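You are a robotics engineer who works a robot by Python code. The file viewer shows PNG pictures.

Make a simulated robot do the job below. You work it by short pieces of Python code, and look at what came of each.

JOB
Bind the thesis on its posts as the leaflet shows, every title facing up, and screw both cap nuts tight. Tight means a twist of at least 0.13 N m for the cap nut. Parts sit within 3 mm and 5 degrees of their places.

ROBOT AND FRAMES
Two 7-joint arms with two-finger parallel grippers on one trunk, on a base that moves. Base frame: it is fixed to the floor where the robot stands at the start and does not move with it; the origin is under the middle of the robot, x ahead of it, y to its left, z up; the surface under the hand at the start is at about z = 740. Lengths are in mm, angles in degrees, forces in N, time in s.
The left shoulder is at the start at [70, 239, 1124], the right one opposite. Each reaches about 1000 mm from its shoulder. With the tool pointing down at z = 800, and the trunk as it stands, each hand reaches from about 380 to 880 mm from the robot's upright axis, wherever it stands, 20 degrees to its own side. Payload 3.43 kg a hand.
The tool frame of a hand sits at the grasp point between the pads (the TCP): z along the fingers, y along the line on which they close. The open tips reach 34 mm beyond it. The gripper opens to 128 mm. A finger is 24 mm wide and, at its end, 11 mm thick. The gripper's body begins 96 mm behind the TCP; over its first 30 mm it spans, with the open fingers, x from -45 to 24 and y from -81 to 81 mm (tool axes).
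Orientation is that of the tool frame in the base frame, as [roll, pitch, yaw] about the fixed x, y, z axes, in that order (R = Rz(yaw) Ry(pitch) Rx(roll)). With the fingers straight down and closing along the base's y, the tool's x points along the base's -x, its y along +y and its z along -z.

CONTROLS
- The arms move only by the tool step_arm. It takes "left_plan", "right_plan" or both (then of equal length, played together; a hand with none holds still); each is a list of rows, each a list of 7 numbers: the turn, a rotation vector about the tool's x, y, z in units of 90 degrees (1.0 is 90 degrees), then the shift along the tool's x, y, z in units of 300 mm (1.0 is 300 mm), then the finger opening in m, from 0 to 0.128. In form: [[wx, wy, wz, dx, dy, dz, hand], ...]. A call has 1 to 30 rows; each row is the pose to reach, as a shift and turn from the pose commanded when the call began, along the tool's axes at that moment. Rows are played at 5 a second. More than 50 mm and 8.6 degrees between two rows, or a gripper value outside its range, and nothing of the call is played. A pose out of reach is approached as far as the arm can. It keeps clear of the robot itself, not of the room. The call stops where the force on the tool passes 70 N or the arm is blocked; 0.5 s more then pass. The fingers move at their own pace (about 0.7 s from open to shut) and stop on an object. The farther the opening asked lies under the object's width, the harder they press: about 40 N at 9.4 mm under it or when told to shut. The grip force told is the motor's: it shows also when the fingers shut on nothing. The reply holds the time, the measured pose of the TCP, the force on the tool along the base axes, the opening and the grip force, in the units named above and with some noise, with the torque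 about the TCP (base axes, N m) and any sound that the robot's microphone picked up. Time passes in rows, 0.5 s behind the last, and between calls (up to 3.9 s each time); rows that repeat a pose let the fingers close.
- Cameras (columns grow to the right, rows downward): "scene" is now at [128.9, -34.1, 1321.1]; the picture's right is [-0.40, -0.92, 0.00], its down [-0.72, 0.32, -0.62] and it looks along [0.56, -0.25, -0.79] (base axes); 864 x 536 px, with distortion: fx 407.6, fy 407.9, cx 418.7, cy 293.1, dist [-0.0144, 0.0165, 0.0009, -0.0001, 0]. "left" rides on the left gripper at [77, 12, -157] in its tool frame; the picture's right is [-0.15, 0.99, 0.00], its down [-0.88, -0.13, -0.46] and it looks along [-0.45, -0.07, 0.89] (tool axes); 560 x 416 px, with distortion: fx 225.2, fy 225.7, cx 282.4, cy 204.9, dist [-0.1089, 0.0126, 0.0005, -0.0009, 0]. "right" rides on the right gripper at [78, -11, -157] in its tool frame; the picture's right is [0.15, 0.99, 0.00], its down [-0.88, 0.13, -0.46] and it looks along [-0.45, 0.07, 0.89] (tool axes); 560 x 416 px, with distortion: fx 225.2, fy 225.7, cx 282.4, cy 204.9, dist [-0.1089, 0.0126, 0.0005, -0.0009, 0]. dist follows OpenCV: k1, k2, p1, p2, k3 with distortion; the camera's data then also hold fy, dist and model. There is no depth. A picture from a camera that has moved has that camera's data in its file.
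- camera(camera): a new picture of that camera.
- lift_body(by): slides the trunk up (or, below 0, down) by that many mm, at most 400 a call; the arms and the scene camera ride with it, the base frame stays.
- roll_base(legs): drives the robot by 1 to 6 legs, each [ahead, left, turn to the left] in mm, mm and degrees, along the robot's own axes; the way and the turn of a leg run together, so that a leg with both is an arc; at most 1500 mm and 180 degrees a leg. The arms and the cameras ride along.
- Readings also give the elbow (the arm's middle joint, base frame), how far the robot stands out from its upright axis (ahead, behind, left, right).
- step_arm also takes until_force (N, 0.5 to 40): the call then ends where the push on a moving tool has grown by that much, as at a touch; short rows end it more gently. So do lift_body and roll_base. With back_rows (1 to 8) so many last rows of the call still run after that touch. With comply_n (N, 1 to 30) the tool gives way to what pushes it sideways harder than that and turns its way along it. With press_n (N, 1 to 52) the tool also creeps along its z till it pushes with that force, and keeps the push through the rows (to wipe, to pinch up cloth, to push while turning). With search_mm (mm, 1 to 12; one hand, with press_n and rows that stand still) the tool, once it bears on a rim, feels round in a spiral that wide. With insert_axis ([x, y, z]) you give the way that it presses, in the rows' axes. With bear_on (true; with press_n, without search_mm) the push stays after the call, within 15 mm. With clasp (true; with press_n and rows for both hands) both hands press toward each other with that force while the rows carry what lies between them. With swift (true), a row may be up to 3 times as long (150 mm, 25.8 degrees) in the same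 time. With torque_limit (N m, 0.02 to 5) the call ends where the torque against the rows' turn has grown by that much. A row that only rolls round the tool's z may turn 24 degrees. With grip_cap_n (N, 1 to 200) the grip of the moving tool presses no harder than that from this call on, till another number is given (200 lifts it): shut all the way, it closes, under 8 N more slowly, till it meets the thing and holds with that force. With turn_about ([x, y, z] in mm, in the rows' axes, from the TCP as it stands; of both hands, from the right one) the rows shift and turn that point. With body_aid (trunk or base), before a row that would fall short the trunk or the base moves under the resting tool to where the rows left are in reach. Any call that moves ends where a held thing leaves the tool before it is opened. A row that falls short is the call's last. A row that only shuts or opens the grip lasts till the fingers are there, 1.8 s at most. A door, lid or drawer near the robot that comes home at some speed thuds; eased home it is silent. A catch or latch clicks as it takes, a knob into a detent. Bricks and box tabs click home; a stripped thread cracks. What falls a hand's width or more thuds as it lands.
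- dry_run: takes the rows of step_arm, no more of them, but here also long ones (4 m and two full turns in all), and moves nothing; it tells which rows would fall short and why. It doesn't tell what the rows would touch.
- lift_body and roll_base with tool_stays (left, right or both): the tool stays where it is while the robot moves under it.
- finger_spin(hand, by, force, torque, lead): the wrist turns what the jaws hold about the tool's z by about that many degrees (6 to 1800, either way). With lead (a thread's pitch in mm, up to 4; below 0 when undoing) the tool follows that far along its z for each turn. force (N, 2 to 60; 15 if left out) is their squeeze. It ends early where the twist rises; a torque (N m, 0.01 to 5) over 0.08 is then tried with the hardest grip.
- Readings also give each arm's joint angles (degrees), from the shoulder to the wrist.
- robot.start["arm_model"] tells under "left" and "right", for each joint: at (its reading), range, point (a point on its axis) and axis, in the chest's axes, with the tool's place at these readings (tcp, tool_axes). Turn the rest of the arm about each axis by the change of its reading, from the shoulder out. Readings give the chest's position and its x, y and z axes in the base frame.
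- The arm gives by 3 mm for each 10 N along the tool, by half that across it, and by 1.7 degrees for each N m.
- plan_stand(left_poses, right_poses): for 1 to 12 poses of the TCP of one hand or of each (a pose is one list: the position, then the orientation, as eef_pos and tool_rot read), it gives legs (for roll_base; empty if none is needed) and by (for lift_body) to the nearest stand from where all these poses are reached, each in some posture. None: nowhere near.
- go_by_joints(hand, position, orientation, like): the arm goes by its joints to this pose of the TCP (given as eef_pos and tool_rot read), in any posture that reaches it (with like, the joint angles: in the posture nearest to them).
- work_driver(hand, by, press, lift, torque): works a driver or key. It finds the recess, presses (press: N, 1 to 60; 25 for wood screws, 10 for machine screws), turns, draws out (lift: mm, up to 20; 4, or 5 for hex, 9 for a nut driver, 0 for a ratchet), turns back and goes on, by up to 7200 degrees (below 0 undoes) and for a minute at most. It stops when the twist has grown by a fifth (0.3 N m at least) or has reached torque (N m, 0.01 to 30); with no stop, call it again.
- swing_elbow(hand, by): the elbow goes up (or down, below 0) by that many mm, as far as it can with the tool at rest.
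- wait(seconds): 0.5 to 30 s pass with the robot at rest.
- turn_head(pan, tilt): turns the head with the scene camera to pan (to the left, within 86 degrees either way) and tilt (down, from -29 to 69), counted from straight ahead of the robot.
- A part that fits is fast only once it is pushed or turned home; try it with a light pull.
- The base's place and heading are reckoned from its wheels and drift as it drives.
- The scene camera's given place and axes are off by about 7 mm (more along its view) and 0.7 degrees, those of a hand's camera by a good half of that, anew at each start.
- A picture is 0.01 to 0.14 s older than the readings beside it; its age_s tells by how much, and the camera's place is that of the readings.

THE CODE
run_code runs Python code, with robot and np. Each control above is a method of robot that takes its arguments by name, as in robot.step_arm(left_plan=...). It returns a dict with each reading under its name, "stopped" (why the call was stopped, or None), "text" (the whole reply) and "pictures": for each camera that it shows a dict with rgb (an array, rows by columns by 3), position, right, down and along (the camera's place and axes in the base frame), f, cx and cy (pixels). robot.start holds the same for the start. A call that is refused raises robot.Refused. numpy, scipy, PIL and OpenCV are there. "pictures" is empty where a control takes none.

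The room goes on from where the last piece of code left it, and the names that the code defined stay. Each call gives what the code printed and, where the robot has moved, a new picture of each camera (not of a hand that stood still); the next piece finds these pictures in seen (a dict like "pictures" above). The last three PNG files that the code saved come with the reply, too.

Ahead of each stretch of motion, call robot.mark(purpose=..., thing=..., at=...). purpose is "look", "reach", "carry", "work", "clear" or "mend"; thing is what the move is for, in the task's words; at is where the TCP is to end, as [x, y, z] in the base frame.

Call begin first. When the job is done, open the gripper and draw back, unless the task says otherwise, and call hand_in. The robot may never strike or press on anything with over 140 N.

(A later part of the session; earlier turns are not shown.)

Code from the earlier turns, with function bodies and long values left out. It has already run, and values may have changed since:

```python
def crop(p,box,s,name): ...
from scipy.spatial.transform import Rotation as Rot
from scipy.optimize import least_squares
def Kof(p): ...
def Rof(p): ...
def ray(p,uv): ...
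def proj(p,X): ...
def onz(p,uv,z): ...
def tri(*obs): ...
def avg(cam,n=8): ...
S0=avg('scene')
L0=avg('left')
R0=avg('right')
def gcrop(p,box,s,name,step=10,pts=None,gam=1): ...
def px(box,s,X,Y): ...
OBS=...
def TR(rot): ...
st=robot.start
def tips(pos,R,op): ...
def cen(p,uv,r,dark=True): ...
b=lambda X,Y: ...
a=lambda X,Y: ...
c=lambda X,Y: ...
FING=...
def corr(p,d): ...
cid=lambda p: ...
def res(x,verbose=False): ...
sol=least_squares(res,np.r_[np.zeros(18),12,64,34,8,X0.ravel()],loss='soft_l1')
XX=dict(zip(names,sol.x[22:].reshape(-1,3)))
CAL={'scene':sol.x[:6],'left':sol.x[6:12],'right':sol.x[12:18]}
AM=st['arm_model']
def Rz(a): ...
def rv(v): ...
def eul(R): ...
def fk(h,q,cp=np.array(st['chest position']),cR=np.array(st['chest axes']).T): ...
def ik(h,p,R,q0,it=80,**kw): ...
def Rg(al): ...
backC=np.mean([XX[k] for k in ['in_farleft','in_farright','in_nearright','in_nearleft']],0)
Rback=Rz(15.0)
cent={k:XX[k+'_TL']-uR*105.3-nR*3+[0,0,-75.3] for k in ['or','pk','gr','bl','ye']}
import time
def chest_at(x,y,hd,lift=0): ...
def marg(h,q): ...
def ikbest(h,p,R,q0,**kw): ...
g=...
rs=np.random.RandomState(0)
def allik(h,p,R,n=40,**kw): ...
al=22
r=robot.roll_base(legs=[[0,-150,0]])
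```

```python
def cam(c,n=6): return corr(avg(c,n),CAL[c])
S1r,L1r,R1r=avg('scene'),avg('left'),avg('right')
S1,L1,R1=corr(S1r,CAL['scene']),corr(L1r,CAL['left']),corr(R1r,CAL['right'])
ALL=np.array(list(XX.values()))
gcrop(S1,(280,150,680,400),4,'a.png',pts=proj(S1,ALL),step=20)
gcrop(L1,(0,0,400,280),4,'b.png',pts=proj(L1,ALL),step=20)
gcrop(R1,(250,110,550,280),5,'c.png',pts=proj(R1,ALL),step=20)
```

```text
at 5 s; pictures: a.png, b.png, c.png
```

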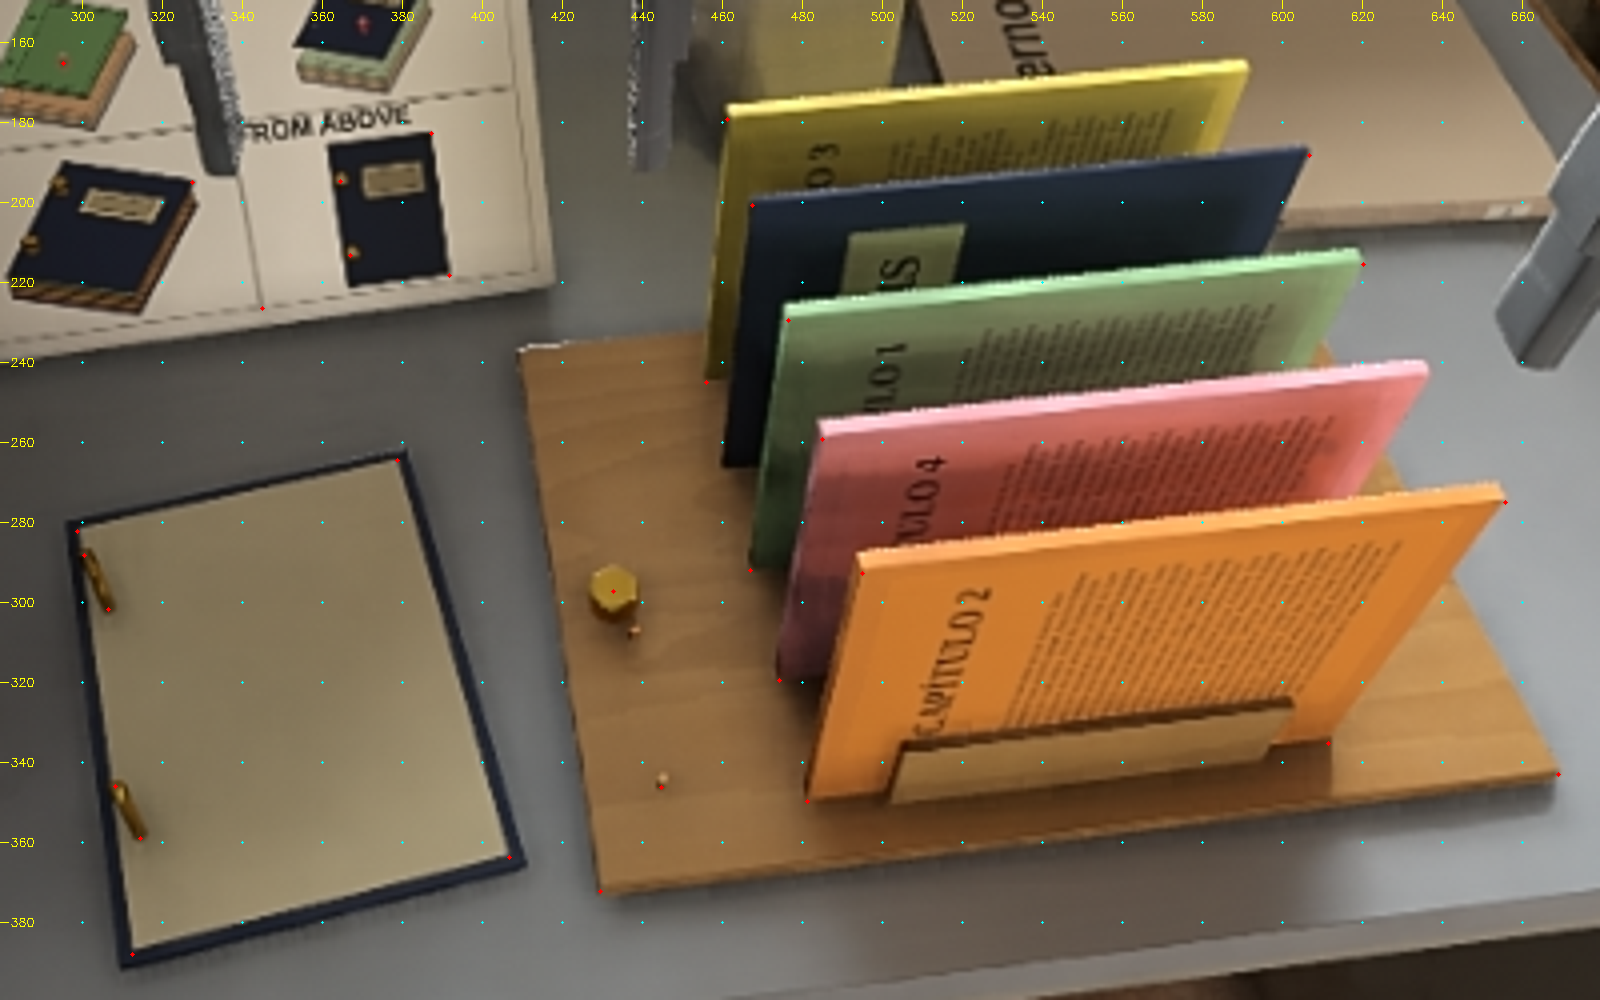

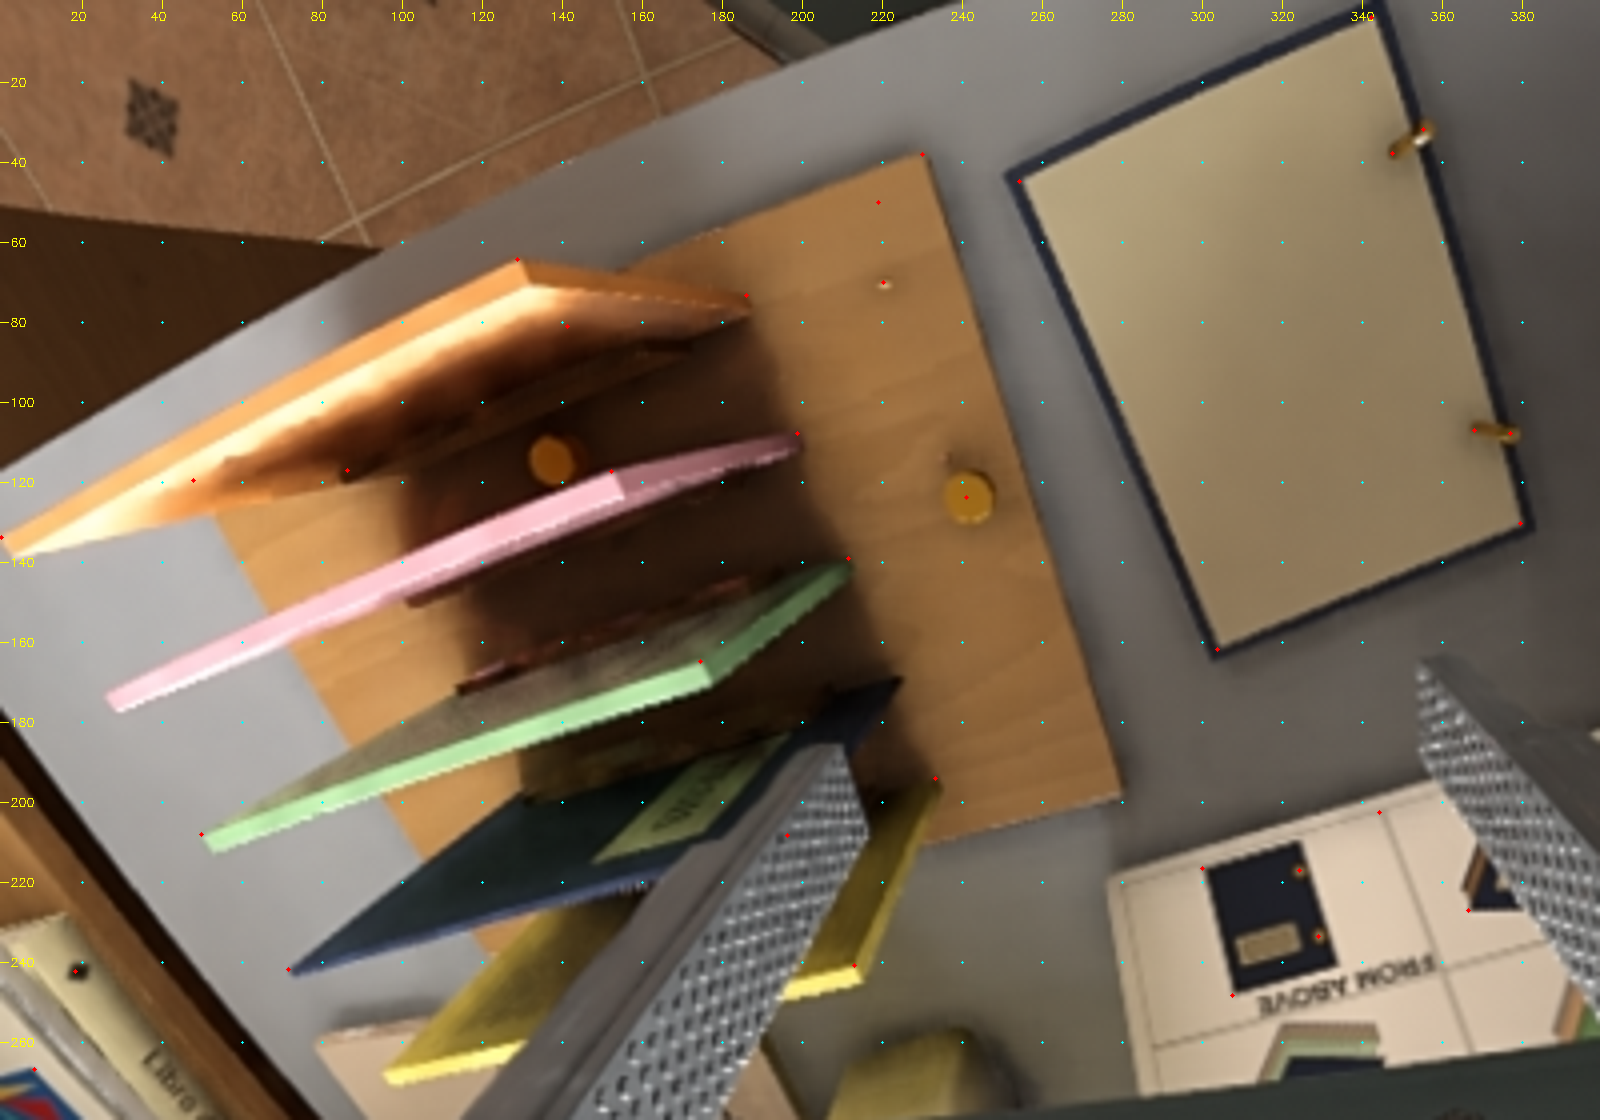

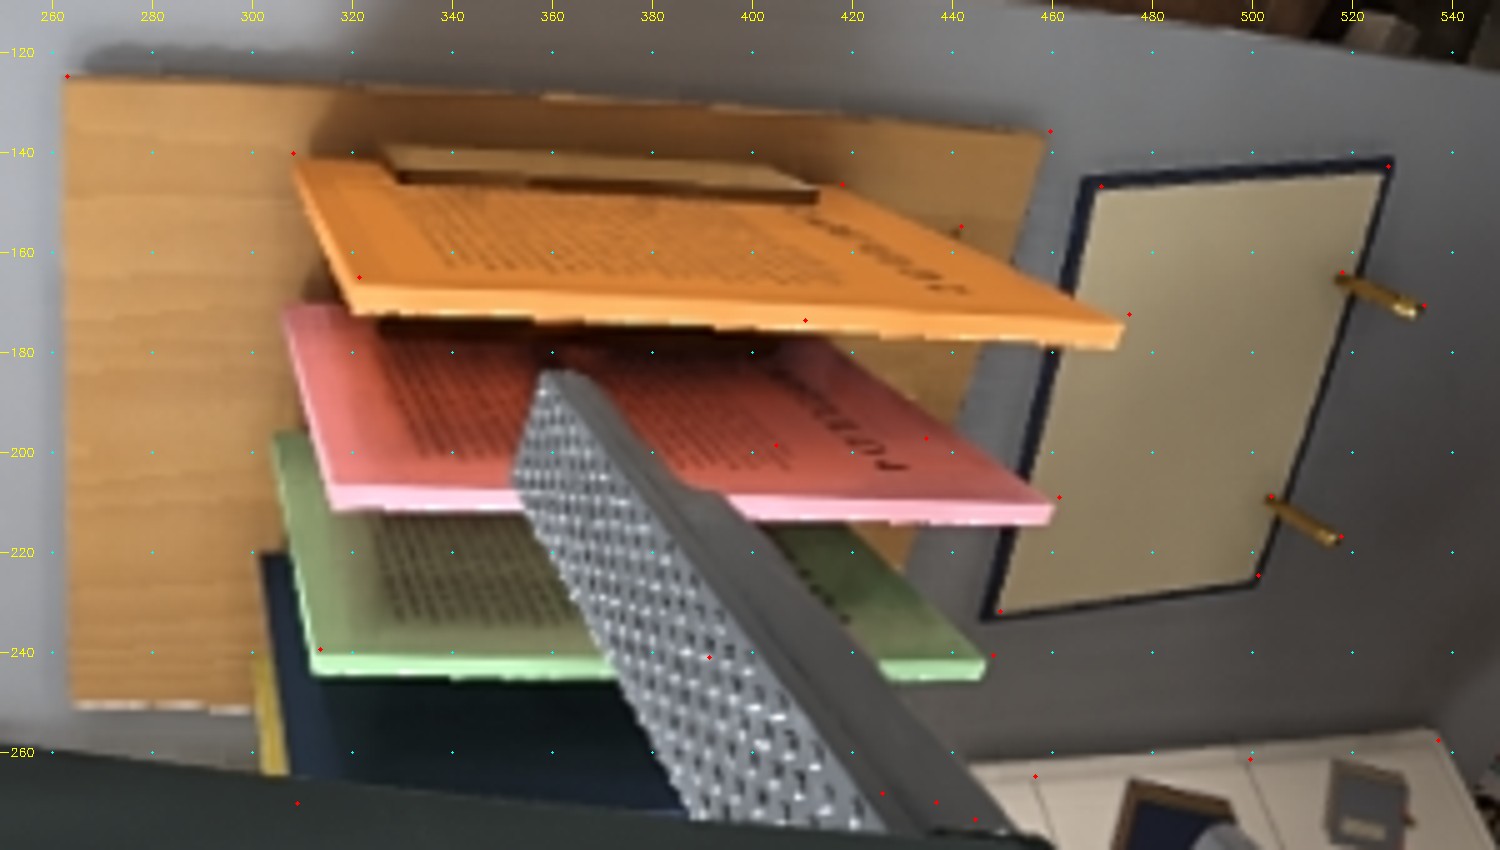

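```python
st1=r
def add(p,box,s,d):
    for k,v in d.items(): OBS.setdefault(k,[]).append((p,px(box,s,*v)))
add(S1r,(280,150),4,dict(in_farleft=(78,529),in_farright=(398,459),in_nearright=(510,855),in_nearleft=(133,950),or_TL=(864,571),or_TR=(1505,500),or_BL=(810,800),or_BR=(1329,739),pk_TL=(824,436),pk_TR=(1429,375),gr_TL=(788,316),gr_TR=(1361,260),bl_TL=(751,200),bl_TR=(1310,151),ye_TL=(730,116),ye_TR=(1249,70),board_nl=(600,890),board_nr=(1557,772),lf1=(342,179),lf2=(353,253),lf3=(449,273),lf4=(431,131),nut1=(614,587)))
add(L1r,(0,0),4,dict(in_nearright=(1022,181),in_nearleft=(1372,14),in_farright=(1218,648),in_farleft=(1521,520),or_TL=(519,260),or_TR=(3,540),pk_TL=(615,473),pk_TR=(106,695),gr_TL=(704,661),gr_TR=(205,836),bl_TR=(290,971),ye_TL=(857,967),ye_TR=(384,1073),board_nl=(923,153),lf1=(1319,936),lf2=(1300,871),lf3=(1205,869),lf4=(1235,993),dia=(78,972),nut1=(968,497),nut2=(552,460)))
add(R1r,(250,110),5,dict(board_nr=(63,80),board_nl=(1045,136),or_TR=(353,283),or_TL=(1124,323),or_BR=(292,160),pk_TR=(329,485),pk_TL=(1055,505),gr_TR=(311,656),gr_TL=(987,660),in_nearright=(1096,191),in_nearleft=(1381,172),in_farleft=(1254,580),in_farright=(994,615)))
add(L0,(0,80),6,dict(nut2=(422,318)))
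VIEWS=[S0,L0,R0,S1r,L1r,R1r]; vid=lambda p:[i for i,q in enumerate(VIEWS) if q is p][0]
names=[k for k,v in OBS.items() if len(v)>1]
X0=np.array([XX[k] if k in XX else tri(*OBS[k])[0] for k in names])
byv=[[(j,uv) for j,k in enumerate(names) for p,uv in OBS[k] if vid(p)==i] for i in range(6)]
def res(x,verbose=False):
    C=[corr(corr(p,x[6*(i%3):6*(i%3)+6]),x[28+6*i:34+6*i]) for i,p in enumerate(VIEWS)]
    f=x[18:22]; od=x[22:28]; XA=x[64:].reshape(-1,3); X=dict(zip(names,XA)); r=[]
    Xold=XA@rv(od[3:]).T+od[:3]
    r+=list(x[:6]/[5,5,7,.45,.45,.45])+list(x[6:12]/[2.3,2.3,4,.3,.3,.3])+list(x[12:18]/[2.3,2.3,4,.3,.3,.3])
    r+=list((f-[12,64.05,33.5,8])/[.5,.6,1,2])+list(od/[3,3,.1,.03,.03,.4])+list((x[28:64].reshape(6,6)/[.3,.3,.3,.07,.07,.07]).ravel())
    for i in range(6):
        e=proj(C[i],(Xold if i<3 else XA)[[j for j,_ in byv[i]]])-np.array([uv for _,uv in byv[i]]); r+=list(e.ravel()/.35)
        if verbose: print(i,e.std(0),np.abs(e).max())
    for p,h,sx,sy,o,uv in FING:
        Q=np.array(st[h+'_eef_pos'])+TR(st[h+'_tool_rot'])@np.array([sx*f[0],sy*(f[1]+o*f[3]),f[2]])
        r+=list((proj(C[vid(p)],Q)[0]-uv)/(.6+.5*o))
    r+=[X['fl1'][2]/4,X['fl2'][2]/4]
    zz=np.array([X[k][2] for k in ['in_farleft','in_farright','in_nearright','in_nearleft']]); r+=list((zz-zz.mean())/.3)
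    zz=np.array([X[k][2] for k in ['or_TL','or_TR','pk_TL','pk_TR','gr_TL','gr_TR','ye_TL','ye_TR']]); r+=list((zz-zz.mean())/.3)
    r+=[(X['board_nl'][2]-X['board_nr'][2])/.3]
    return np.array(r)
sol2=least_squares(res,np.r_[sol.x[:22],np.zeros(42),X0.ravel()],loss='soft_l1')
res(sol2.x,True); print(sol2.x[:18].reshape(3,6),sol2.x[18:22],sol2.x[22:28],'\n',sol2.x[28:64].reshape(6,6),sol2.cost)
XX=dict(zip(names,sol2.x[64:].reshape(-1,3)))
for k in names:
    if k[:2] not in('lf','bk','fl'): print(k,XX[k])
CAL={'scene':sol2.x[:6]+sol2.x[46:52],'left':sol2.x[6:12],'right':sol2.x[12:18]}
for k in cent:
    d=XX[k+'_TL']-XX[k+'_TR']; print(k,np.linalg.norm(d),np.degrees(np.arctan2(d[1],d[0])))
```

```text
0 [0.21 0.17] 0.6271270327616207
1 [0.21 0.23] 0.9522405070398037
2 [0.26 0.18] 1.0732867952679044
3 [0.23 0.19] 0.5532038707713127
4 [0.14 0.16] 0.3978722870049296
5 [0.24 0.15] 0.5317218156823742
[[ 9.12  3.22  4.54 -0.15 -0.15  0.54]
 [ 3.25 -1.71  3.78 -0.18 -0.38  0.3 ]
 [-1.87  0.49 -0.56  0.09 -0.37 -0.11]] [11.72 64.85 33.06  9.36] [-0.62  0.77 -0.01  0.    0.01 -0.09] 
 [[ 0.08  0.    0.04  0.01  0.    0.04]
 [ 0.23 -0.14 -0.06  0.03  0.01 -0.  ]
 [-0.17  0.11 -0.04 -0.03 -0.09  0.05]
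 [-0.06  0.01 -0.03 -0.02 -0.01 -0.03]
 [-0.18  0.11  0.08 -0.05 -0.03  0.01]
 [ 0.14 -0.1   0.03  0.03  0.05 -0.06]] 58.600495177195896
in_farleft [569.04  53.91 743.89]
in_farright [607.48 -85.19 743.68]
in_nearright [ 410.64 -137.65  743.75]
in_nearleft [373.02   0.94 743.71]
postfar_base [527.51  33.85 743.37]
postfar_top [526.39  33.94 783.93]
postnear_base [420.28   4.96 743.3 ]
postnear_top [420.67   5.26 784.52]
pin1 [ 437.29 -196.89  749.49]
board_nl [ 395.03 -172.28  745.78]
nut1 [ 522.97 -180.14  760.53]
or_TL [ 431.03 -252.64  899.42]
or_TR [ 456.75 -462.4   899.31]
or_BL [ 431.13 -253.81  747.55]
or_BR [ 456.14 -462.66  746.77]
pk_TL [ 486.04 -245.7   899.53]
pk_TR [ 511.49 -456.12  899.28]
pk_BL [ 486.16 -246.94  748.32]
gr_TL [ 540.64 -239.09  899.32]
gr_TR [ 566.5  -449.11  899.27]
gr_BL [ 540.04 -239.    750.15]
bl_TL [ 598.07 -230.51  901.6 ]
bl_TR [ 622.94 -444.49  901.95]
ye_TL [ 650.42 -225.58  899.17]
ye_BL [ 649.08 -227.01  748.71]
board_nr [ 440.95 -548.81  745.82]
dia [ 685.07 -819.93  760.15]
g1 [ 487.68 -850.45  752.22]
g2 [ 419.45 -884.65  751.34]
g3 [ 523.65 -922.84  748.  ]
tcorner [ 421.27 -780.52  738.35]
ye_TR [ 675.76 -435.79  899.34]
nut2 [ 474.91 -351.49  759.8 ]
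or 211.32782561508935 96.99153478642647
pk 211.95506149556473 96.89728986430713
gr 211.60625292809272 97.01838707967454
bl 215.42141662669073 96.62800339462729
ye 211.7364310594052 96.8730346276954
at 5 s; pictures: none, as the robot has not moved
```

```python
from scipy.interpolate import PchipInterpolator, CubicSpline
from scipy.spatial.transform import Slerp, RotationSpline
from scipy.ndimage import gaussian_filter1d, map_coordinates
LAST=dict(r)
def pose(h): return np.array(LAST[h+'_eef_pos'],float),TR(LAST[h+'_tool_rot'])
def ang(A,B): return np.degrees(Rot.from_matrix(A.T@B).magnitude())
def path(wps,n=None,ds=36,da=6.5,blend=12,ease=True):
    # wps: (pos,R,opening); rounded polyline, eased timing
    P=np.array([w[0] for w in wps],float); Rs=Rot.from_matrix([w[1] for w in wps]); O=np.array([w[2] for w in wps],float)
    seg=[max(np.linalg.norm(P[i+1]-P[i]),ang(wps[i][1],wps[i+1][1])*ds/da,1e-3) for i in range(len(P)-1)]
    s=np.r_[0,np.cumsum(seg)]; t=np.linspace(0,s[-1],600)
    Q=Slerp(s,Rs)(np.clip(t,0,s[-1])).as_quat()
    for i in range(1,len(Q)):
        if Q[i]@Q[i-1]<0: Q[i]*=-1
    D=np.c_[np.array([np.interp(t,s,P[:,k]) for k in range(3)]).T,Q,np.interp(t,s,O)]
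    if blend and len(wps)>2:
        E=np.vstack([2*D[0]-D[:0:-1],D,2*D[-1]-D[-2::-1]]); D=gaussian_filter1d(E,min(blend/t[1],100),axis=0)[599:1199]
    if n is None: n=max(2,int(np.ceil(s[-1]/ds+(2 if ease else 0))))
    w=np.ones(n)
    if ease: w=np.minimum(1,np.minimum((np.arange(n)+.8)/2.4,(n-np.arange(n)-.2)/2.6))
    tt=np.cumsum(w)/w.sum()*s[-1]
    Y=np.array([np.interp(tt,t,D[:,k]) for k in range(8)]).T
    return [(y[:3],Rot.from_quat(y[3:7]).as_matrix(),y[7]) for y in Y]
def rows(ps,p0,R0_):
    return [[float(x) for x in np.r_[Rot.from_matrix(R0_.T@R).as_rotvec()/(np.pi/2),R0_.T@(p-p0)/300,np.clip(o,0,128)/1000]] for p,R,o in ps]
def show(r,hs=('right',)):
    print('t',r.get('clock'),'stopped:',r['stopped'],'| chest',r.get('chest position'))
    for h in hs: print(' ',h,*[f"{k}={r.get(h+'_'+k)}" for k in ('eef_pos','tool_rot','force','moment','opening','finger_force','joint angles','elbow')])
    ex=[l for l in r['text'].split('\n') if l.split(':')[0] not in st]
    if ex: print('  ',ex)
def step(right=None,left=None,dry=False,**kw):
    a={}
    if right is not None: a['right_plan']=rows(right,*pose('right'))
    if left is not None: a['left_plan']=rows(left,*pose('left'))
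    if dry:
        r=robot.dry_run(**a); print('dry:',r['text']); return r
    r=robot.step_arm(**a,**kw); LAST.update(r); show(r,[h for h,x in (('right',right),('left',left)) if x is not None]); return r
def handpts(o):
    pts=[[x,s*(o/2+y*(11 if z>0 else 18)),z] for s in(-1,1) for x in(-12,0,12) for y in(0,1) for z in np.linspace(-96,34,14)]
    pts+=[[x,y,z] for x in(-45,-10,24) for y in np.linspace(-81,81,10) for z in(-96,-126)]
    pts+=[[x,y,z] for x in(-48,36) for y in np.linspace(-81,81,10) for z in(-127,-165)]
    pts+=[[78+x,y,-160+z] for x in(-25,25) for y in(-35,35) for z in(-28,22)]
    pts+=[[55*np.cos(a),55*np.sin(a),z] for a in np.arange(8)*np.pi/4 for z in(-190,-236,-290)]
    return np.array(pts)
def boxd(X,c,R,h):
    q=np.abs((X-c)@R)-h; return (np.linalg.norm(np.maximum(q,0),axis=1)+np.minimum(q.max(1),0)).min()
RACKA=6.93
uR=Rz(RACKA)@[0,1,0]; nR=Rz(RACKA)@[-1,0,0]; Rrack=np.array([uR,[0,0,-1],nR]).T
DIM={k:np.array([210,150,7.]) for k in cent}; DIM['bl']=np.array([214,153,3.])
cent={k:(XX[k+'_TL']+XX[k+'_TR'])/2-nR*(DIM[k][2]/2)+[0,0,-DIM[k][1]/2-.7] for k in DIM}
backC=np.mean([XX[k] for k in ['in_farleft','in_farright','in_nearright','in_nearleft']],0); Rback=Rz(15.1)
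uB,vB,Z=Rback.T
S1=corr(S1r,CAL['scene'])
print('edge',[ (onz(S1,px((280,150),4,*u),740)-XX['tcorner'])@nR for u in [(720,998),(1598,889)]])
inrack=set(DIM)
def obstacles(skip=()):
    o={k:(cent[k],Rrack,DIM[k]/2) for k in inrack if k not in skip}
    o['table']=(XX['tcorner']*[1,1,0]+uR*560-nR*300+[0,0,728],Rrack,np.array([560,12,300]))
    o['leaflet']=(np.array([745,66,890]),Rz(10.5)@rv([0,-58,0]),np.array([180,210,3]))
    o['cup']=(np.array([800,-290,830]),np.eye(3),np.array([50,50,90]))
    return o
def clear(ps,skip=(),held=None,extra=None):
    out={}; ob=obstacles(skip)
    for p,R,o in ps:
        X=p+handpts(o)@R.T
        for k,b in ob.items(): out[k]=min(out.get(k,999),round(boxd(X,*b)))
        if held is not None:
            c,Rs,d=held; G=np.array([[a,b,0] for a in np.linspace(-.5,.5,22) for b in np.linspace(-.5,.5,16)])*d
            Y=p+(c+G@Rs.T)@R.T
            for k,b in ob.items(): out['s_'+k]=min(out.get('s_'+k,999),round(boxd(Y,*b)-d[2]/2))
            pl,Rl=pose('left'); out['s_left']=min(out.get('s_left',999),round(boxd(pl+handpts(LAST['left_opening'])@Rl.T,p+R@c,R@Rs,d/2)))
    return out
AL=18
def grasp(k): return cent[k]+Rrack@[-DIM[k][0]/2,-34,0],Rrack@Rg(AL)
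pg,Rgp=grasp('pk'); pre=pg-55*Rgp[:,2]
p0,R0r=pose('right')
PR=path([(p0,R0r,128),(pre+[-8,-35,45],Slerp([0,1],Rot.from_matrix([R0r,Rgp]))(.85).as_matrix(),40),(pre,Rgp,36)])
M=(XX['postfar_top']+XX['postnear_top'])/2
zt=-np.sin(np.radians(20))*vB-np.cos(np.radians(20))*Z; xt=-np.cos(np.radians(20))*vB+np.sin(np.radians(20))*Z
RLv=np.array([xt,np.cross(zt,xt),zt]).T
pLv=M*[1,1,0]+60*vB+[0,0,992]-RLv@[77.5,0,-158]
pl,Rl=pose('left')
PL=path([(pl,Rl,128),(pLv+[0,0,70],Slerp([0,1],Rot.from_matrix([Rl,RLv]))(.85).as_matrix(),70),(pLv,RLv,60)],n=len(PR))
print(len(PR),pg,pre,pLv,clear(PR),clear(PL))
d=step(right=PR,left=PL,dry=True); print(d.keys())
pgy,Rgy=grasp('ye')
d=step(right=PR+[(pg,Rgp,36),(pg+[0,0,170],Rgp,36),(backC+Rback@[-105,-34,60],Rback@Rg(AL),10),(backC+Rback@[-105,-34,16],Rback@Rg(AL),10),(pg+[0,-60,170],Rgp,36),(pgy,Rgy,30),(pgy+[0,0,170],Rgy,30)],dry=True)
```

```text
edge [np.float64(-1.9413654918113632), np.float64(-0.817789287200424)]
19 [ 514.91 -454.72  857.7 ] [ 521.22 -506.65  874.7 ] [453.01  95.66 817.02] {'pk': 22, 'bl': 81, 'ye': 134, 'gr': 28, 'or': 28, 'table': 113, 'leaflet': 364, 'cup': 241} {'pk': 98, 'bl': 72, 'ye': 102, 'gr': 75, 'or': 140, 'table': 41, 'leaflet': 149, 'cup': 186}
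dry: every row is in reach
dict_keys(['stopped', 'text', 'every row is in reach', 'pictures'])
dry: right hand would fall short: row 22, 23, 24 (row 22: joint 4 at its end (1 is at the shoulder); short by 199.0 mm and 113.0 degrees; another posture of the arm reaches the last pose; with body_aid the robot looks for a place from which the rows are in reach)
at 5 s; pictures: scene
```

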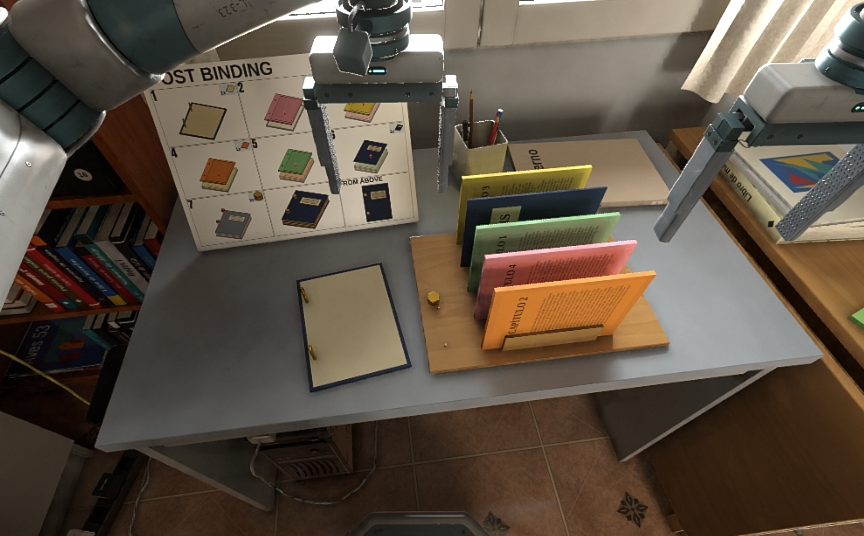

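```python
from scipy.optimize import minimize
def Rsh(yaw,roll,pitch=0): return Rz(yaw)@rv([0,pitch,0])@rv([roll,0,0])
def boxds(X,c,R,h):
    q=np.abs((X-c)@R)-h; return np.linalg.norm(np.maximum(q,0),axis=-1)+np.minimum(q.max(-1),0)
def optcarry(k,start,end,held=True,via0=None,skip=None,dsh=350,op=10):
    # start/end: x,y,z,yaw,roll of TCP and sheet
    sh=np.array(LAST['chest position'])+[65.5,-238,0]
    ob=obstacles((k,) if skip is None else skip)
    ob['posts']=(M*[1,1,0]+[0,0,762],Rback,np.array([60,5,23]))
    ob['lf']=(pLv+RLv@[0,0,-31],RLv,np.array([12,50,65])); ob['lb']=(pLv+RLv@[-8,0,-135],RLv,np.array([42,81,40])); ob['lc']=(pLv+RLv@[40,0,-210],RLv,np.array([65,50,75]))
    H=handpts(op)[::2]
    if held:
        G=np.array([[a,b,0] for a in np.linspace(0,1,15) for b in np.linspace(-.5,.5,11)])*DIM[k]+[0,34,0]
        H=np.vstack([H,G@Rg(AL)])
    tt=np.linspace(0,1,28)[:,None]
    def curve(x):
        a,b,c=x.reshape(3,5); return (1-tt)**4*start+4*tt*(1-tt)**3*a+6*tt**2*(1-tt)**2*b+4*tt**3*(1-tt)*c+tt**4*end
    def ev(x):
        C=curve(x); R=Rot.from_euler('xz',C[:,[4,3]],degrees=True).as_matrix()@Rg(AL)
        X=C[:,None,:3]+np.einsum('nij,mj->nmi',R,H)
        D=np.array([boxds(X,*b).min(1) for b in ob.values()])
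        return C,R,D,np.linalg.norm(C[:,:3]-236*R[:,:,2]-sh,axis=1)
    x0=np.array(via0 if via0 is not None else [[400,-420,start[2],95,-70],[330,-300,900,80,-20],[370,-200,830,30,-3]],float).ravel()
    D0=ev(x0)[2]; need=np.minimum(32,np.minimum(D0[:,:1]+120*tt.T,D0[:,-1:]+50*(1-tt.T)))
    def cost(x):
        C,R,D,w=ev(x); d=np.diff(C*[1,1,1,3,2,],axis=0)
        return (d**2).sum()/100+(np.diff(d,axis=0)**2).sum()/10+(np.maximum(need-D,0)**2).sum()/4+(np.maximum(dsh-w,0)**2).sum()/10
    s=minimize(cost,x0,method='L-BFGS-B',options=dict(maxiter=120,eps=.05)); C,R,D,w=ev(s.x)
    print('len',np.linalg.norm(np.diff(C[:,:3],axis=0),axis=1).sum().round(),dict(zip(ob,D.min(1).round().tolist())),w.min().round())
    return [(c[:3],r_,op) for c,r_ in zip(C,R)],C
hov=backC+Rback@[-105,-34,0]; hov[2]=802
t=time.time()
W,C=optcarry('pk',np.r_[pg+[0,0,168],96.9,-90],np.r_[hov,15.1,0]); print(C[::3],time.time()-t)
low=(hov-[0,0,42],W[-1][1],10)
d=step(right=[PR[6],PR[12],PR[-1],(pg,Rgp,10)]+W[::3]+[low]+W[::-3]+[(pgy+[0,0,170],Rgy,30),(pgy,Rgy,30)],dry=True)
```

```text
len 520.0 {'bl': 110.0, 'ye': 145.0, 'gr': 55.0, 'or': 30.0, 'table': 17.0, 'leaflet': 86.0, 'cup': 207.0, 'posts': 17.0, 'lf': 37.0, 'lb': 98.0, 'lc': 135.0} 349.0
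[[ 514.91 -454.72 1025.7    96.9   -90.  ]
 [ 467.04 -422.76 1035.66   89.09  -73.29]
 [ 421.69 -390.84 1019.01   83.4   -56.91]
 [ 384.06 -358.08  985.89   78.62  -41.27]
 [ 357.66 -323.65  944.75   73.66  -26.87]
 [ 344.28 -286.8   902.47   67.53  -14.34]
 [ 344.03 -246.84  864.26   59.33   -4.45]
 [ 355.3  -203.13  833.73   48.29    1.93]
 [ 374.81 -155.08  812.86   33.74    3.79]
 [ 397.53 -102.18  802.     15.1     0.  ]] 9.523191690444946
dry: right hand would fall short: row 11, 12, 13, 14, 15, 16, 17, 18, 19, 20 (row 11: joint 4 at its end (1 is at the shoulder); short by 29.0 mm and 183.0 degrees; another posture of the arm reaches the last pose; with body_aid the robot looks for a place from which the rows are in reach)
at 5 s; pictures: scene
```

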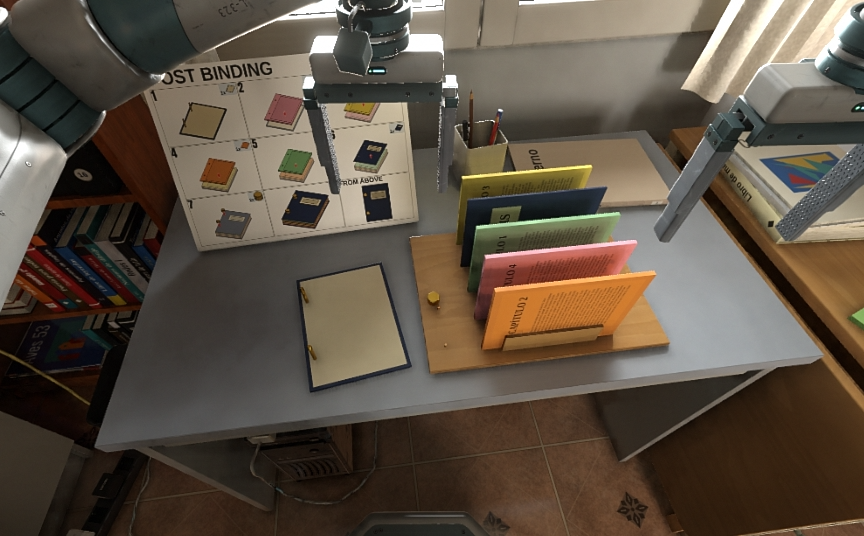

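```python
def chest(): return dict(cp=np.array(LAST['chest position']),cR=np.array(LAST['chest axes']).T)
def sim(ps,h='right',q=None,every=3):
    q=np.array(LAST[h+'_joint angles']) if q is None else q
    for i,(p,R,o) in enumerate(ps):
        q,e=ik(h,p,R,q,**chest())
        if every and (i%every==0 or i==len(ps)-1): print(i,p.round(),q.round(),round(e,1),fk(h,q,**chest())[2][3].round())
    return q
F=np.diag([-1.,-1,1])
for flip in (np.eye(3),F):
    Rp=Rgp@flip
    PRx=path([(p0,R0r,128),(pre+[-8,-35,45],Slerp([0,1],Rot.from_matrix([R0r,Rp]))(.85).as_matrix(),40),(pre,Rp,36)])
    Wx=[(p,R@flip,o) for p,R,o in W]; lowx=(low[0],low[1]@flip,10)
    sim(PRx+[(pg+[0,0,z],Rp,10) for z in range(0,160,20)]+Wx+[lowx],every=4)
    d=step(right=[PRx[6],PRx[12],PRx[-1],(pg,Rp,10)]+Wx[::3]+[lowx]+Wx[::-3]+[(pgy+[0,0,170],Rp,30),(pgy,Rp,30)],dry=True)
```

```text
0 [ 460. -505. 1004.] [  76.   63.  -52.  123.  -79.  115. -118.] 0.0 [ 288. -756. 1092.]
4 [ 474. -515.  981.] [  71.   65.  -52.  111.  -70.  110. -112.] 0.0 [ 274. -762. 1077.]
8 [ 489. -525.  958.] [  65.   66.  -52.   98.  -60.  105. -107.] 0.0 [ 259. -768. 1061.]
12 [ 504. -535.  934.] [  58.   67.  -53.   88.  -48.   98. -102.] 0.0 [ 242. -772. 1043.]
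16 [ 518. -520.  892.] [ 48.  68. -54.  84. -35.  87. -97.] 0.0 [ 222. -774. 1016.]
20 [ 515. -455.  878.] [ 45.  67. -55.  92. -34.  74. -92.] 0.0 [ 220. -770. 1000.]
24 [ 515. -455.  958.] [ 51.  69. -53.  97. -32.  75. -84.] 0.0 [ 219. -778. 1029.]
28 [ 499. -444. 1033.] [ 57.  73. -51. 103. -29.  73. -69.] 0.0 [ 209. -788. 1059.]
32 [ 436. -402. 1027.] [ 54.  80. -55. 119. -25.  59. -49.] 0.0 [ 162. -804. 1082.]
36 [ 384. -358.  986.] [ 48.  83. -61. 130. -22.  45. -38.] 0.0 [ 141. -808. 1083.]
40 [ 352. -312.  930.] [ 39.  80. -68. 136. -17.  31. -36.] 0.0 [ 147. -803. 1051.]
44 [ 343. -261.  876.] [ 25.  71. -67. 137.  -7.  16. -45.] 0.0 [ 154. -782.  978.]
48 [ 355. -203.  834.] [  4.  54. -53. 137.  -2.   0. -54.] 0.0 [ 108. -720.  856.]
52 [ 382. -138.  808.] [-12.  28. -44. 135. -14. -17. -62.] 0.0 [  14. -570.  740.]
55 [ 398. -102.  760.] [-22.  10. -39. 125. -29. -13. -67.] 0.0 [ -61. -442.  719.]
dry: right hand would fall short: row 11, 12, 13, 14, 15, 16, 17, 18, 19, 20 (row 11: joint 4 at its end (1 is at the shoulder); short by 29.0 mm and 183.0 degrees; another posture of the arm reaches the last pose; with body_aid the robot looks for a place from which the rows are in reach)
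0 [ 460. -505. 1004.] [  76.   64.  -51.  125.  -80.  114. -120.] 0.0 [ 283. -759. 1092.]
4 [ 473. -514.  983.] [  65.   74.  -45.  125.  -81.   93. -149.] 0.0 [ 206. -793. 1087.]
8 [ 488. -524.  960.] [  29.   48.   11.  121.  -87.  115. -172.] 17.3 [ 239. -707.  893.]
12 [ 502. -534.  938.] [  29.   40.   18.  123.  -78.  115. -172.] 121.6 [ 254. -670.  858.]
16 [ 515. -532.  908.] [  29.   31.   26.  123.  -68.  115. -172.] 220.0 [ 272. -619.  824.]
20 [ 515. -455.  858.] [  28.   22.   23.  128.  -68.  115. -172.] 258.3 [ 283. -558.  793.]
24 [ 515. -455.  938.] [  34.   22.   25.  125.  -63.  115. -172.] 212.9 [ 316. -558.  816.]
28 [ 515. -455. 1026.] [  42.   22.   26.  121.  -59.  115. -172.] 167.3 [ 354. -562.  852.]
32 [ 451. -412. 1033.] [  34.   22.   25.  120.  -61.  115. -172.] 39.0 [ 315. -560.  816.]
36 [ 395. -369.  998.] [  21.   19.   26.  128.  -62.  110. -161.] 0.0 [ 243. -539.  761.]
40 [ 358. -324.  945.] [   7.   13.   26.  135.  -67.  105. -150.] 0.0 [ 152. -494.  716.]
44 [ 343. -274.  889.] [  -5.    2.   23.  137.  -78.  101. -147.] 0.0 [  61. -418.  696.]
48 [ 350. -218.  843.] [ -16.  -11.   20.  137.  -93.   94. -151.] 0.0 [ -13. -314.  709.]
52 [ 375. -155.  813.] [ -28.  -23.    8.  136. -110.   74. -163.] 0.0 [ -85. -223.  759.]
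56 [ 398. -102.  760.] [ -34.  -15.  -16.  125. -118.   29. -172.] 0.0 [-136. -268.  767.]
dry: right hand would fall short: row 2, 3, 4, 5, 6, 7, 13, 24, 25, 26, 27 (row 2: joint 7 at its end (1 is at the shoulder); short by 37.0 mm and 34.0 degrees; another posture of the arm reaches the last pose; with body_aid the robot looks for a place from which the rows are in reach)
at 5 s; pictures: scene
```

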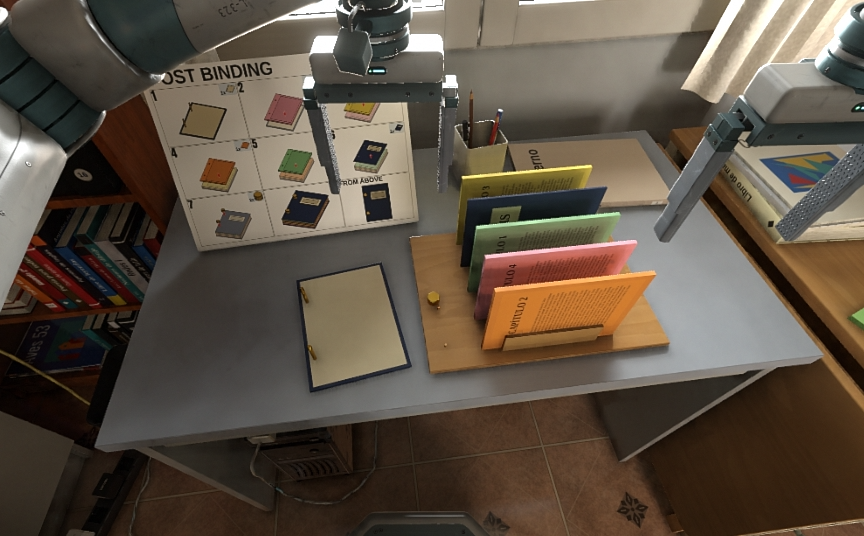

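```python
head=[PR[6],PR[12],PR[-1],(pg,Rgp,10)]
for n in (16,17,18,19,20,22):
    print(n,end=' '); d=step(right=head+W[:n],dry=True)
hov[2]=795
W2,C2=optcarry('pk',np.r_[pg+[0,0,168],96.9,-90],np.r_[hov,15.1,0],dsh=390); print(C2[::3])
sim(PR+[(pg+[0,0,z],Rgp,10) for z in range(0,160,20)]+W2+[low],every=4)
d=step(right=head+W2[::3]+[low]+W2[::-3]+[(pgy+[0,0,170],Rgy,30),(pgy,Rgy,30)],dry=True)
```

```text
16 dry: every row is in reach
17 dry: every row is in reach
18 dry: right hand would fall short: row 22 (row 22: joint 4 at its end (1 is at the shoulder); short by 10.0 mm and 185.0 degrees; another posture of the arm reaches the last pose; with body_aid the robot looks for a place from which the rows are in reach)
19 dry: right hand would fall short: row 22, 23 (row 22: joint 4 at its end (1 is at the shoulder); short by 10.0 mm and 185.0 degrees; another posture of the arm reaches the last pose; with body_aid the robot looks for a place from which the rows are in reach)
20 dry: right hand would fall short: row 22, 23, 24 (row 22: joint 4 at its end (1 is at the shoulder); short by 10.0 mm and 185.0 degrees; another posture of the arm reaches the last pose; with body_aid the robot looks for a place from which the rows are in reach)
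22 dry: right hand would fall short: row 22, 23, 24, 25, 26 (row 22: joint 4 at its end (1 is at the shoulder); short by 10.0 mm and 185.0 degrees; another posture of the arm reaches the last pose; with body_aid the robot looks for a place from which the rows are in reach)
len 567.0 {'bl': 110.0, 'ye': 145.0, 'gr': 55.0, 'or': 30.0, 'table': 17.0, 'leaflet': 82.0, 'cup': 207.0, 'posts': 10.0, 'lf': 45.0, 'lb': 108.0, 'lc': 124.0} 386.0
[[ 514.91 -454.72 1025.7    96.9   -90.  ]
 [ 460.37 -427.92 1028.95   91.6   -62.  ]
 [ 403.55 -403.95 1000.08   86.1   -35.1 ]
 [ 356.42 -377.58  954.35   79.81  -11.03]
 [ 326.6  -345.35  903.98   72.33    8.66]
 [ 317.34 -305.64  858.1    63.41   22.61]
 [ 327.5  -258.6   822.77   53.02   29.63]
 [ 351.58 -206.2   801.03   41.27   28.73]
 [ 379.67 -152.2   792.81   28.47   19.06]
 [ 397.53 -102.18  795.     15.1     0.  ]]
0 [ 460. -505. 1004.] [  76.   63.  -52.  123.  -79.  115. -118.] 0.0 [ 288. -756. 1092.]
4 [ 474. -515.  981.] [  71.   65.  -52.  111.  -70.  110. -112.] 0.0 [ 274. -762. 1077.]
8 [ 489. -525.  958.] [  65.   66.  -52.   98.  -60.  105. -107.] 0.0 [ 259. -768. 1061.]
12 [ 504. -535.  934.] [  58.   67.  -53.   88.  -48.   98. -102.] 0.0 [ 242. -772. 1043.]
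16 [ 518. -520.  892.] [ 48.  68. -54.  84. -35.  87. -97.] 0.0 [ 222. -774. 1016.]
20 [ 515. -455.  878.] [ 45.  67. -55.  92. -34.  74. -92.] 0.0 [ 220. -770. 1000.]
24 [ 515. -455.  958.] [ 51.  69. -53.  97. -32.  75. -84.] 0.0 [ 219. -778. 1029.]
28 [ 498. -445. 1031.] [ 58.  72. -52. 102. -29.  76. -66.] 0.0 [ 216. -785. 1057.]
32 [ 422. -412. 1012.] [ 54.  79. -59. 115. -21.  67. -38.] 0.0 [ 171. -801. 1074.]
36 [ 356. -378.  954.] [ 43.  83. -68. 125. -11.  55. -29.] 0.0 [ 135. -809. 1076.]
40 [ 321. -333.  888.] [ 30.  80. -76. 130.   4.  41. -36.] 0.0 [ 132. -803. 1037.]
44 [ 322. -275.  833.] [ 15.  69. -72. 130.  26.  30. -56.] 0.0 [ 128. -774.  948.]
48 [ 352. -206.  801.] [ -6.  49. -52. 130.  44.  14. -85.] 0.0 [  60. -692.  822.]
52 [ 388. -135.  793.] [ -22.   16.  -32.  131.   32.  -11. -108.] 0.1 [ -60. -486.  728.]
55 [ 398. -102.  760.] [ -27.    3.  -31.  125.   17.  -12. -118.] 0.0 [ -96. -391.  729.]
dry: right hand would fall short: row 9, 22 (row 9: joint 4 at its end (1 is at the shoulder); short by 39.0 mm and 193.0 degrees; another posture of the arm reaches the last pose; with body_aid the robot looks for a place from which the rows are in reach)
at 5 s; pictures: scene
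```

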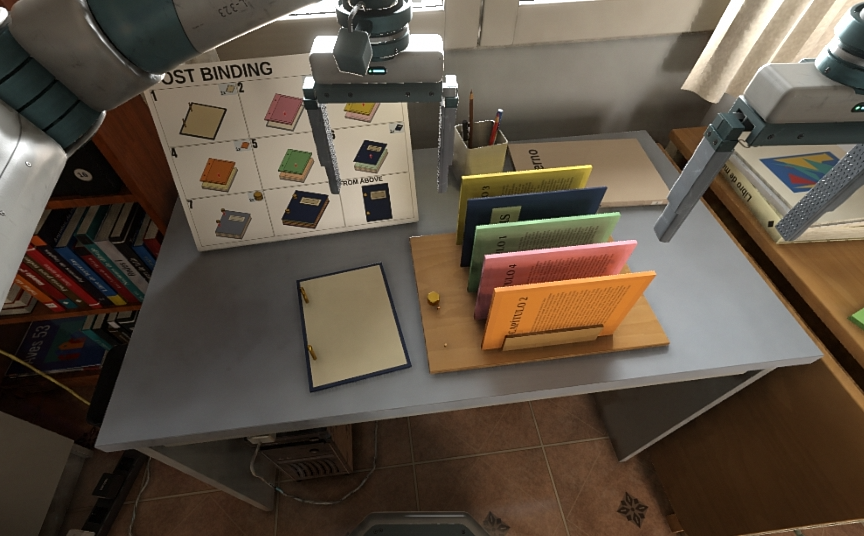

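```python
cp_true=list(LAST['chest position'])
hov[2]=802
for lift in (100,):
    LAST['chest position']=[cp_true[0],cp_true[1],cp_true[2]+lift]
    W2,C2=optcarry('pk',np.r_[pg+[0,0,168],96.9,-90],np.r_[hov,15.1,0],dsh=410); print(C2[::3])
    q=sim(PR+[(pg+[0,0,z],Rgp,10) for z in range(0,160,20)]+W2+[low],every=4)
    sim(W2[::-1]+[(pgy+[0,0,170],Rgy,30),(pgy,Rgy,30),(pgy-55*Rgy[:,2],Rgy,30)],q=q,every=29)
    LAST['chest position']=cp_true
    seq=head+W2[::3]+[low]+W2[::-3]+[(pgy+[0,0,170],Rgy,30),(pgy,Rgy,30),(pgy-55*Rgy[:,2],Rgy,30)]
    d=step(right=[(p-[0,0,lift],R,o) for p,R,o in seq],dry=True); print(len(seq))
```

```text
len 510.0 {'bl': 110.0, 'ye': 145.0, 'gr': 55.0, 'or': 31.0, 'table': 17.0, 'leaflet': 86.0, 'cup': 207.0, 'posts': 17.0, 'lf': 42.0, 'lb': 90.0, 'lc': 122.0} 409.0
[[ 514.91 -454.72 1025.7    96.9   -90.  ]
 [ 466.76 -422.65 1035.2    89.51  -70.39]
 [ 421.84 -390.62 1019.81   84.22  -52.14]
 [ 385.13 -357.28  989.55   79.42  -36.07]
 [ 359.87 -321.66  952.41   73.88  -22.76]
 [ 347.56 -283.16  914.39   66.69  -12.53]
 [ 347.98 -241.6   879.42   57.28   -5.45]
 [ 359.19 -197.14  849.43   45.42   -1.33]
 [ 377.5  -150.35  824.33   31.21    0.25]
 [ 397.53 -102.18  802.     15.1     0.  ]]
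0 [ 460. -505. 1004.] [  64.   65.  -55.  126.  -90.  105. -121.] 0.0 [ 262. -765. 1154.]
4 [ 474. -515.  981.] [  60.   66.  -55.  112.  -79.  100. -118.] 0.0 [ 254. -767. 1142.]
8 [ 489. -525.  958.] [  55.   66.  -54.   97.  -67.   97. -115.] 0.0 [ 247. -766. 1126.]
12 [ 504. -535.  934.] [  49.   65.  -54.   84.  -53.   94. -111.] 0.0 [ 240. -763. 1105.]
16 [ 518. -520.  892.] [  40.   62.  -53.   76.  -40.   86. -106.] 0.0 [ 231. -753. 1068.]
20 [ 515. -455.  878.] [  37.   61.  -54.   83.  -37.   75. -101.] 0.0 [ 226. -747. 1049.]
24 [ 515. -455.  958.] [ 41.  65. -52.  91. -35.  75. -93.] 0.0 [ 220. -765. 1085.]
28 [ 499. -444. 1032.] [ 45.  70. -51. 100. -32.  72. -79.] 0.0 [ 206. -781. 1122.]
32 [ 436. -401. 1027.] [ 42.  76. -56. 114. -28.  59. -57.] 0.0 [ 170. -796. 1143.]
36 [ 385. -357.  990.] [ 36.  77. -62. 123. -24.  47. -46.] 0.0 [ 156. -798. 1133.]
40 [ 354. -309.  940.] [ 27.  73. -67. 126. -18.  35. -44.] 0.0 [ 154. -787. 1093.]
44 [ 347. -256.  891.] [ 14.  64. -64. 127.  -9.  21. -51.] 0.0 [ 139. -759. 1021.]
48 [ 359. -197.  849.] [ -3.  48. -52. 126.  -5.   7. -61.] 0.0 [  76. -688.  918.]
52 [ 384. -134.  817.] [-18.  23. -40. 121. -13.  -3. -71.] 0.0 [ -27. -534.  833.]
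55 [ 398. -102.  760.] [-24.   5. -32. 108. -21.   5. -77.] 0.0 [ -80. -411.  823.]
0 [ 398. -102.  802.] [-24.   7. -34. 116. -21.  -2. -77.] 0.0 [ -79. -421.  823.]
29 [ 679. -434.  858.] [  57.   34.  -58.   34.  -45.   95. -109.] 0.0 [ 389. -605. 1036.]
30 [ 686. -486.  875.] [  64.   29.  -61.   10.  -48.  109. -118.] 1.5 [ 429. -567. 1070.]
dry: right hand would fall short: row 11, 12, 13, 14, 15, 16, 17, 18, 19, 20 (row 11: joint 4 at its end (1 is at the shoulder); short by 25.0 mm and 171.0 degrees; another posture of the arm reaches the last pose; with body_aid the robot looks for a place from which the rows are in reach)
28
at 5 s; pictures: scene
```

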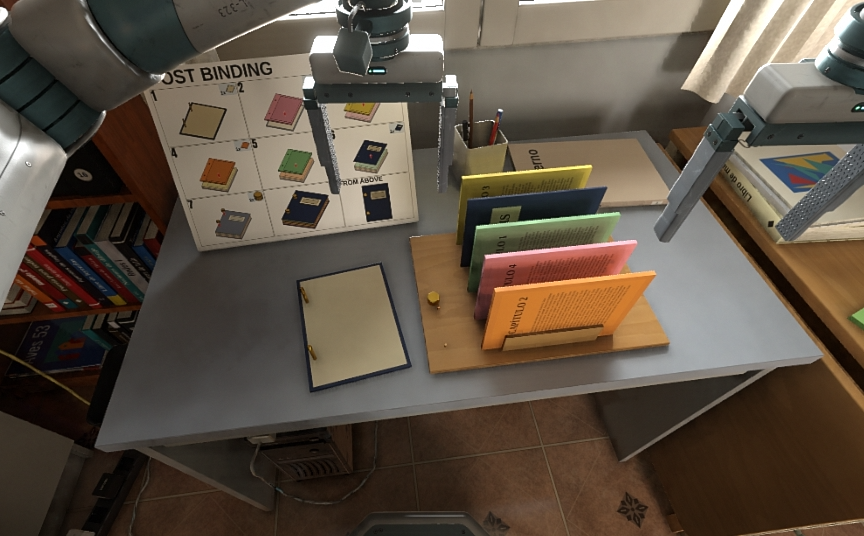

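```python
def dry(seq):
    r=robot.dry_run(right_plan=rows(seq,*pose('right'))); return r['text'].replace('right hand would fall short: ','').split('; another')[0].split('; with body')[0]
# 1: elbow limit: pull the hand toward the shoulder
seq=[(p0+[-15*i,5*i,-100],R0r,50) for i in range(12)]
print(dry(seq)); sim(seq,every=1)
# 2: camera-down variant, the long way round
ax=Rgp[:,2]
for sg in (1,-1):
    seq=[PR[6],PR[12],PR[-1]]+[(pre,Rgp@Rz(sg*a),30) for a in (60,120,180)]+[(p,R@F,o) for p,R,o in W[::3]+[low]]
    print(sg,dry(seq))
# 3: tool pitched down or up on the way
for amp in (-30,-15,15,30,45):
    seq=head+[(c[:3],Rsh(c[3],c[4],amp*np.sin(np.pi*i/9)**2)@Rg(AL),10) for i,c in enumerate(C[::3])]+[low]
    print(amp,dry(seq))
```

```text
row 8, 9, 10, 11, 12 (row 8: joint 4 at its end (1 is at the shoulder); short by 18.0 mm and 0.0 degrees; the last pose is in reach with the trunk moved by -200.0 mm
0 [ 459. -504.  906.] [  65.   65.  -55.  127.  -91.  105. -121.] 0.0 [ 263. -765. 1055.]
1 [ 444. -499.  906.] [  64.   66.  -55.  130.  -91.  105. -119.] 0.0 [ 258. -767. 1056.]
2 [ 429. -494.  906.] [  64.   67.  -55.  133.  -90.  105. -117.] 0.0 [ 253. -770. 1057.]
3 [ 414. -489.  906.] [  64.   67.  -55.  136.  -89.  104. -115.] 0.0 [ 249. -772. 1058.]
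4 [ 399. -484.  906.] [  64.   68.  -55.  138.  -88.  104. -112.] 0.0 [ 246. -774. 1059.]
5 [ 384. -479.  906.] [  63.   68.  -55.  141.  -88.  104. -110.] 0.0 [ 243. -775. 1060.]
6 [ 369. -474.  906.] [  63.   69.  -55.  144.  -87.  104. -107.] 0.0 [ 241. -776. 1061.]
7 [ 354. -469.  906.] [  63.   68.  -54.  144.  -86.  104. -107.] 11.7 [ 242. -775. 1059.]
8 [ 339. -464.  906.] [  61.   68.  -52.  144.  -84.  105. -106.] 24.2 [ 243. -774. 1054.]
9 [ 324. -459.  906.] [  59.   67.  -49.  144.  -82.  107. -105.] 36.6 [ 246. -771. 1045.]
10 [ 309. -454.  906.] [  55.   65.  -44.  144.  -81.  109. -104.] 49.0 [ 249. -766. 1030.]
11 [ 294. -449.  906.] [  50.   62.  -36.  144.  -79.  114. -103.] 61.5 [ 254. -756. 1004.]
1 row 5, 6, 7, 8, 9, 10, 15 (row 5: joint 7 at its end (1 is at the shoulder); short by 0.0 mm and 127.0 degrees
-1 row 5, 6, 7, 8, 9, 15 (row 5: joint 6, 7 at its end (1 is at the shoulder); short by 2.0 mm and 16.0 degrees
-30 row 12, 13, 14, 15 (row 12: joint 4 at its end (1 is at the shoulder); short by 23.0 mm and 155.0 degrees
-15 row 11, 12, 13, 14, 15 (row 11: joint 4 at its end (1 is at the shoulder); short by 28.0 mm and 183.0 degrees
15 row 11, 12, 13, 14, 15 (row 11: joint 4 at its end (1 is at the shoulder); short by 29.0 mm and 184.0 degrees
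30 row 10, 11, 12, 13, 14, 15 (row 10: joint 4 at its end (1 is at the shoulder); short by 27.0 mm and 8.0 degrees
45 row 10, 11, 12, 13, 14, 15 (row 10: joint 4 at its end (1 is at the shoulder); short by 34.0 mm and 200.0 degrees
at 5 s; pictures: scene
```

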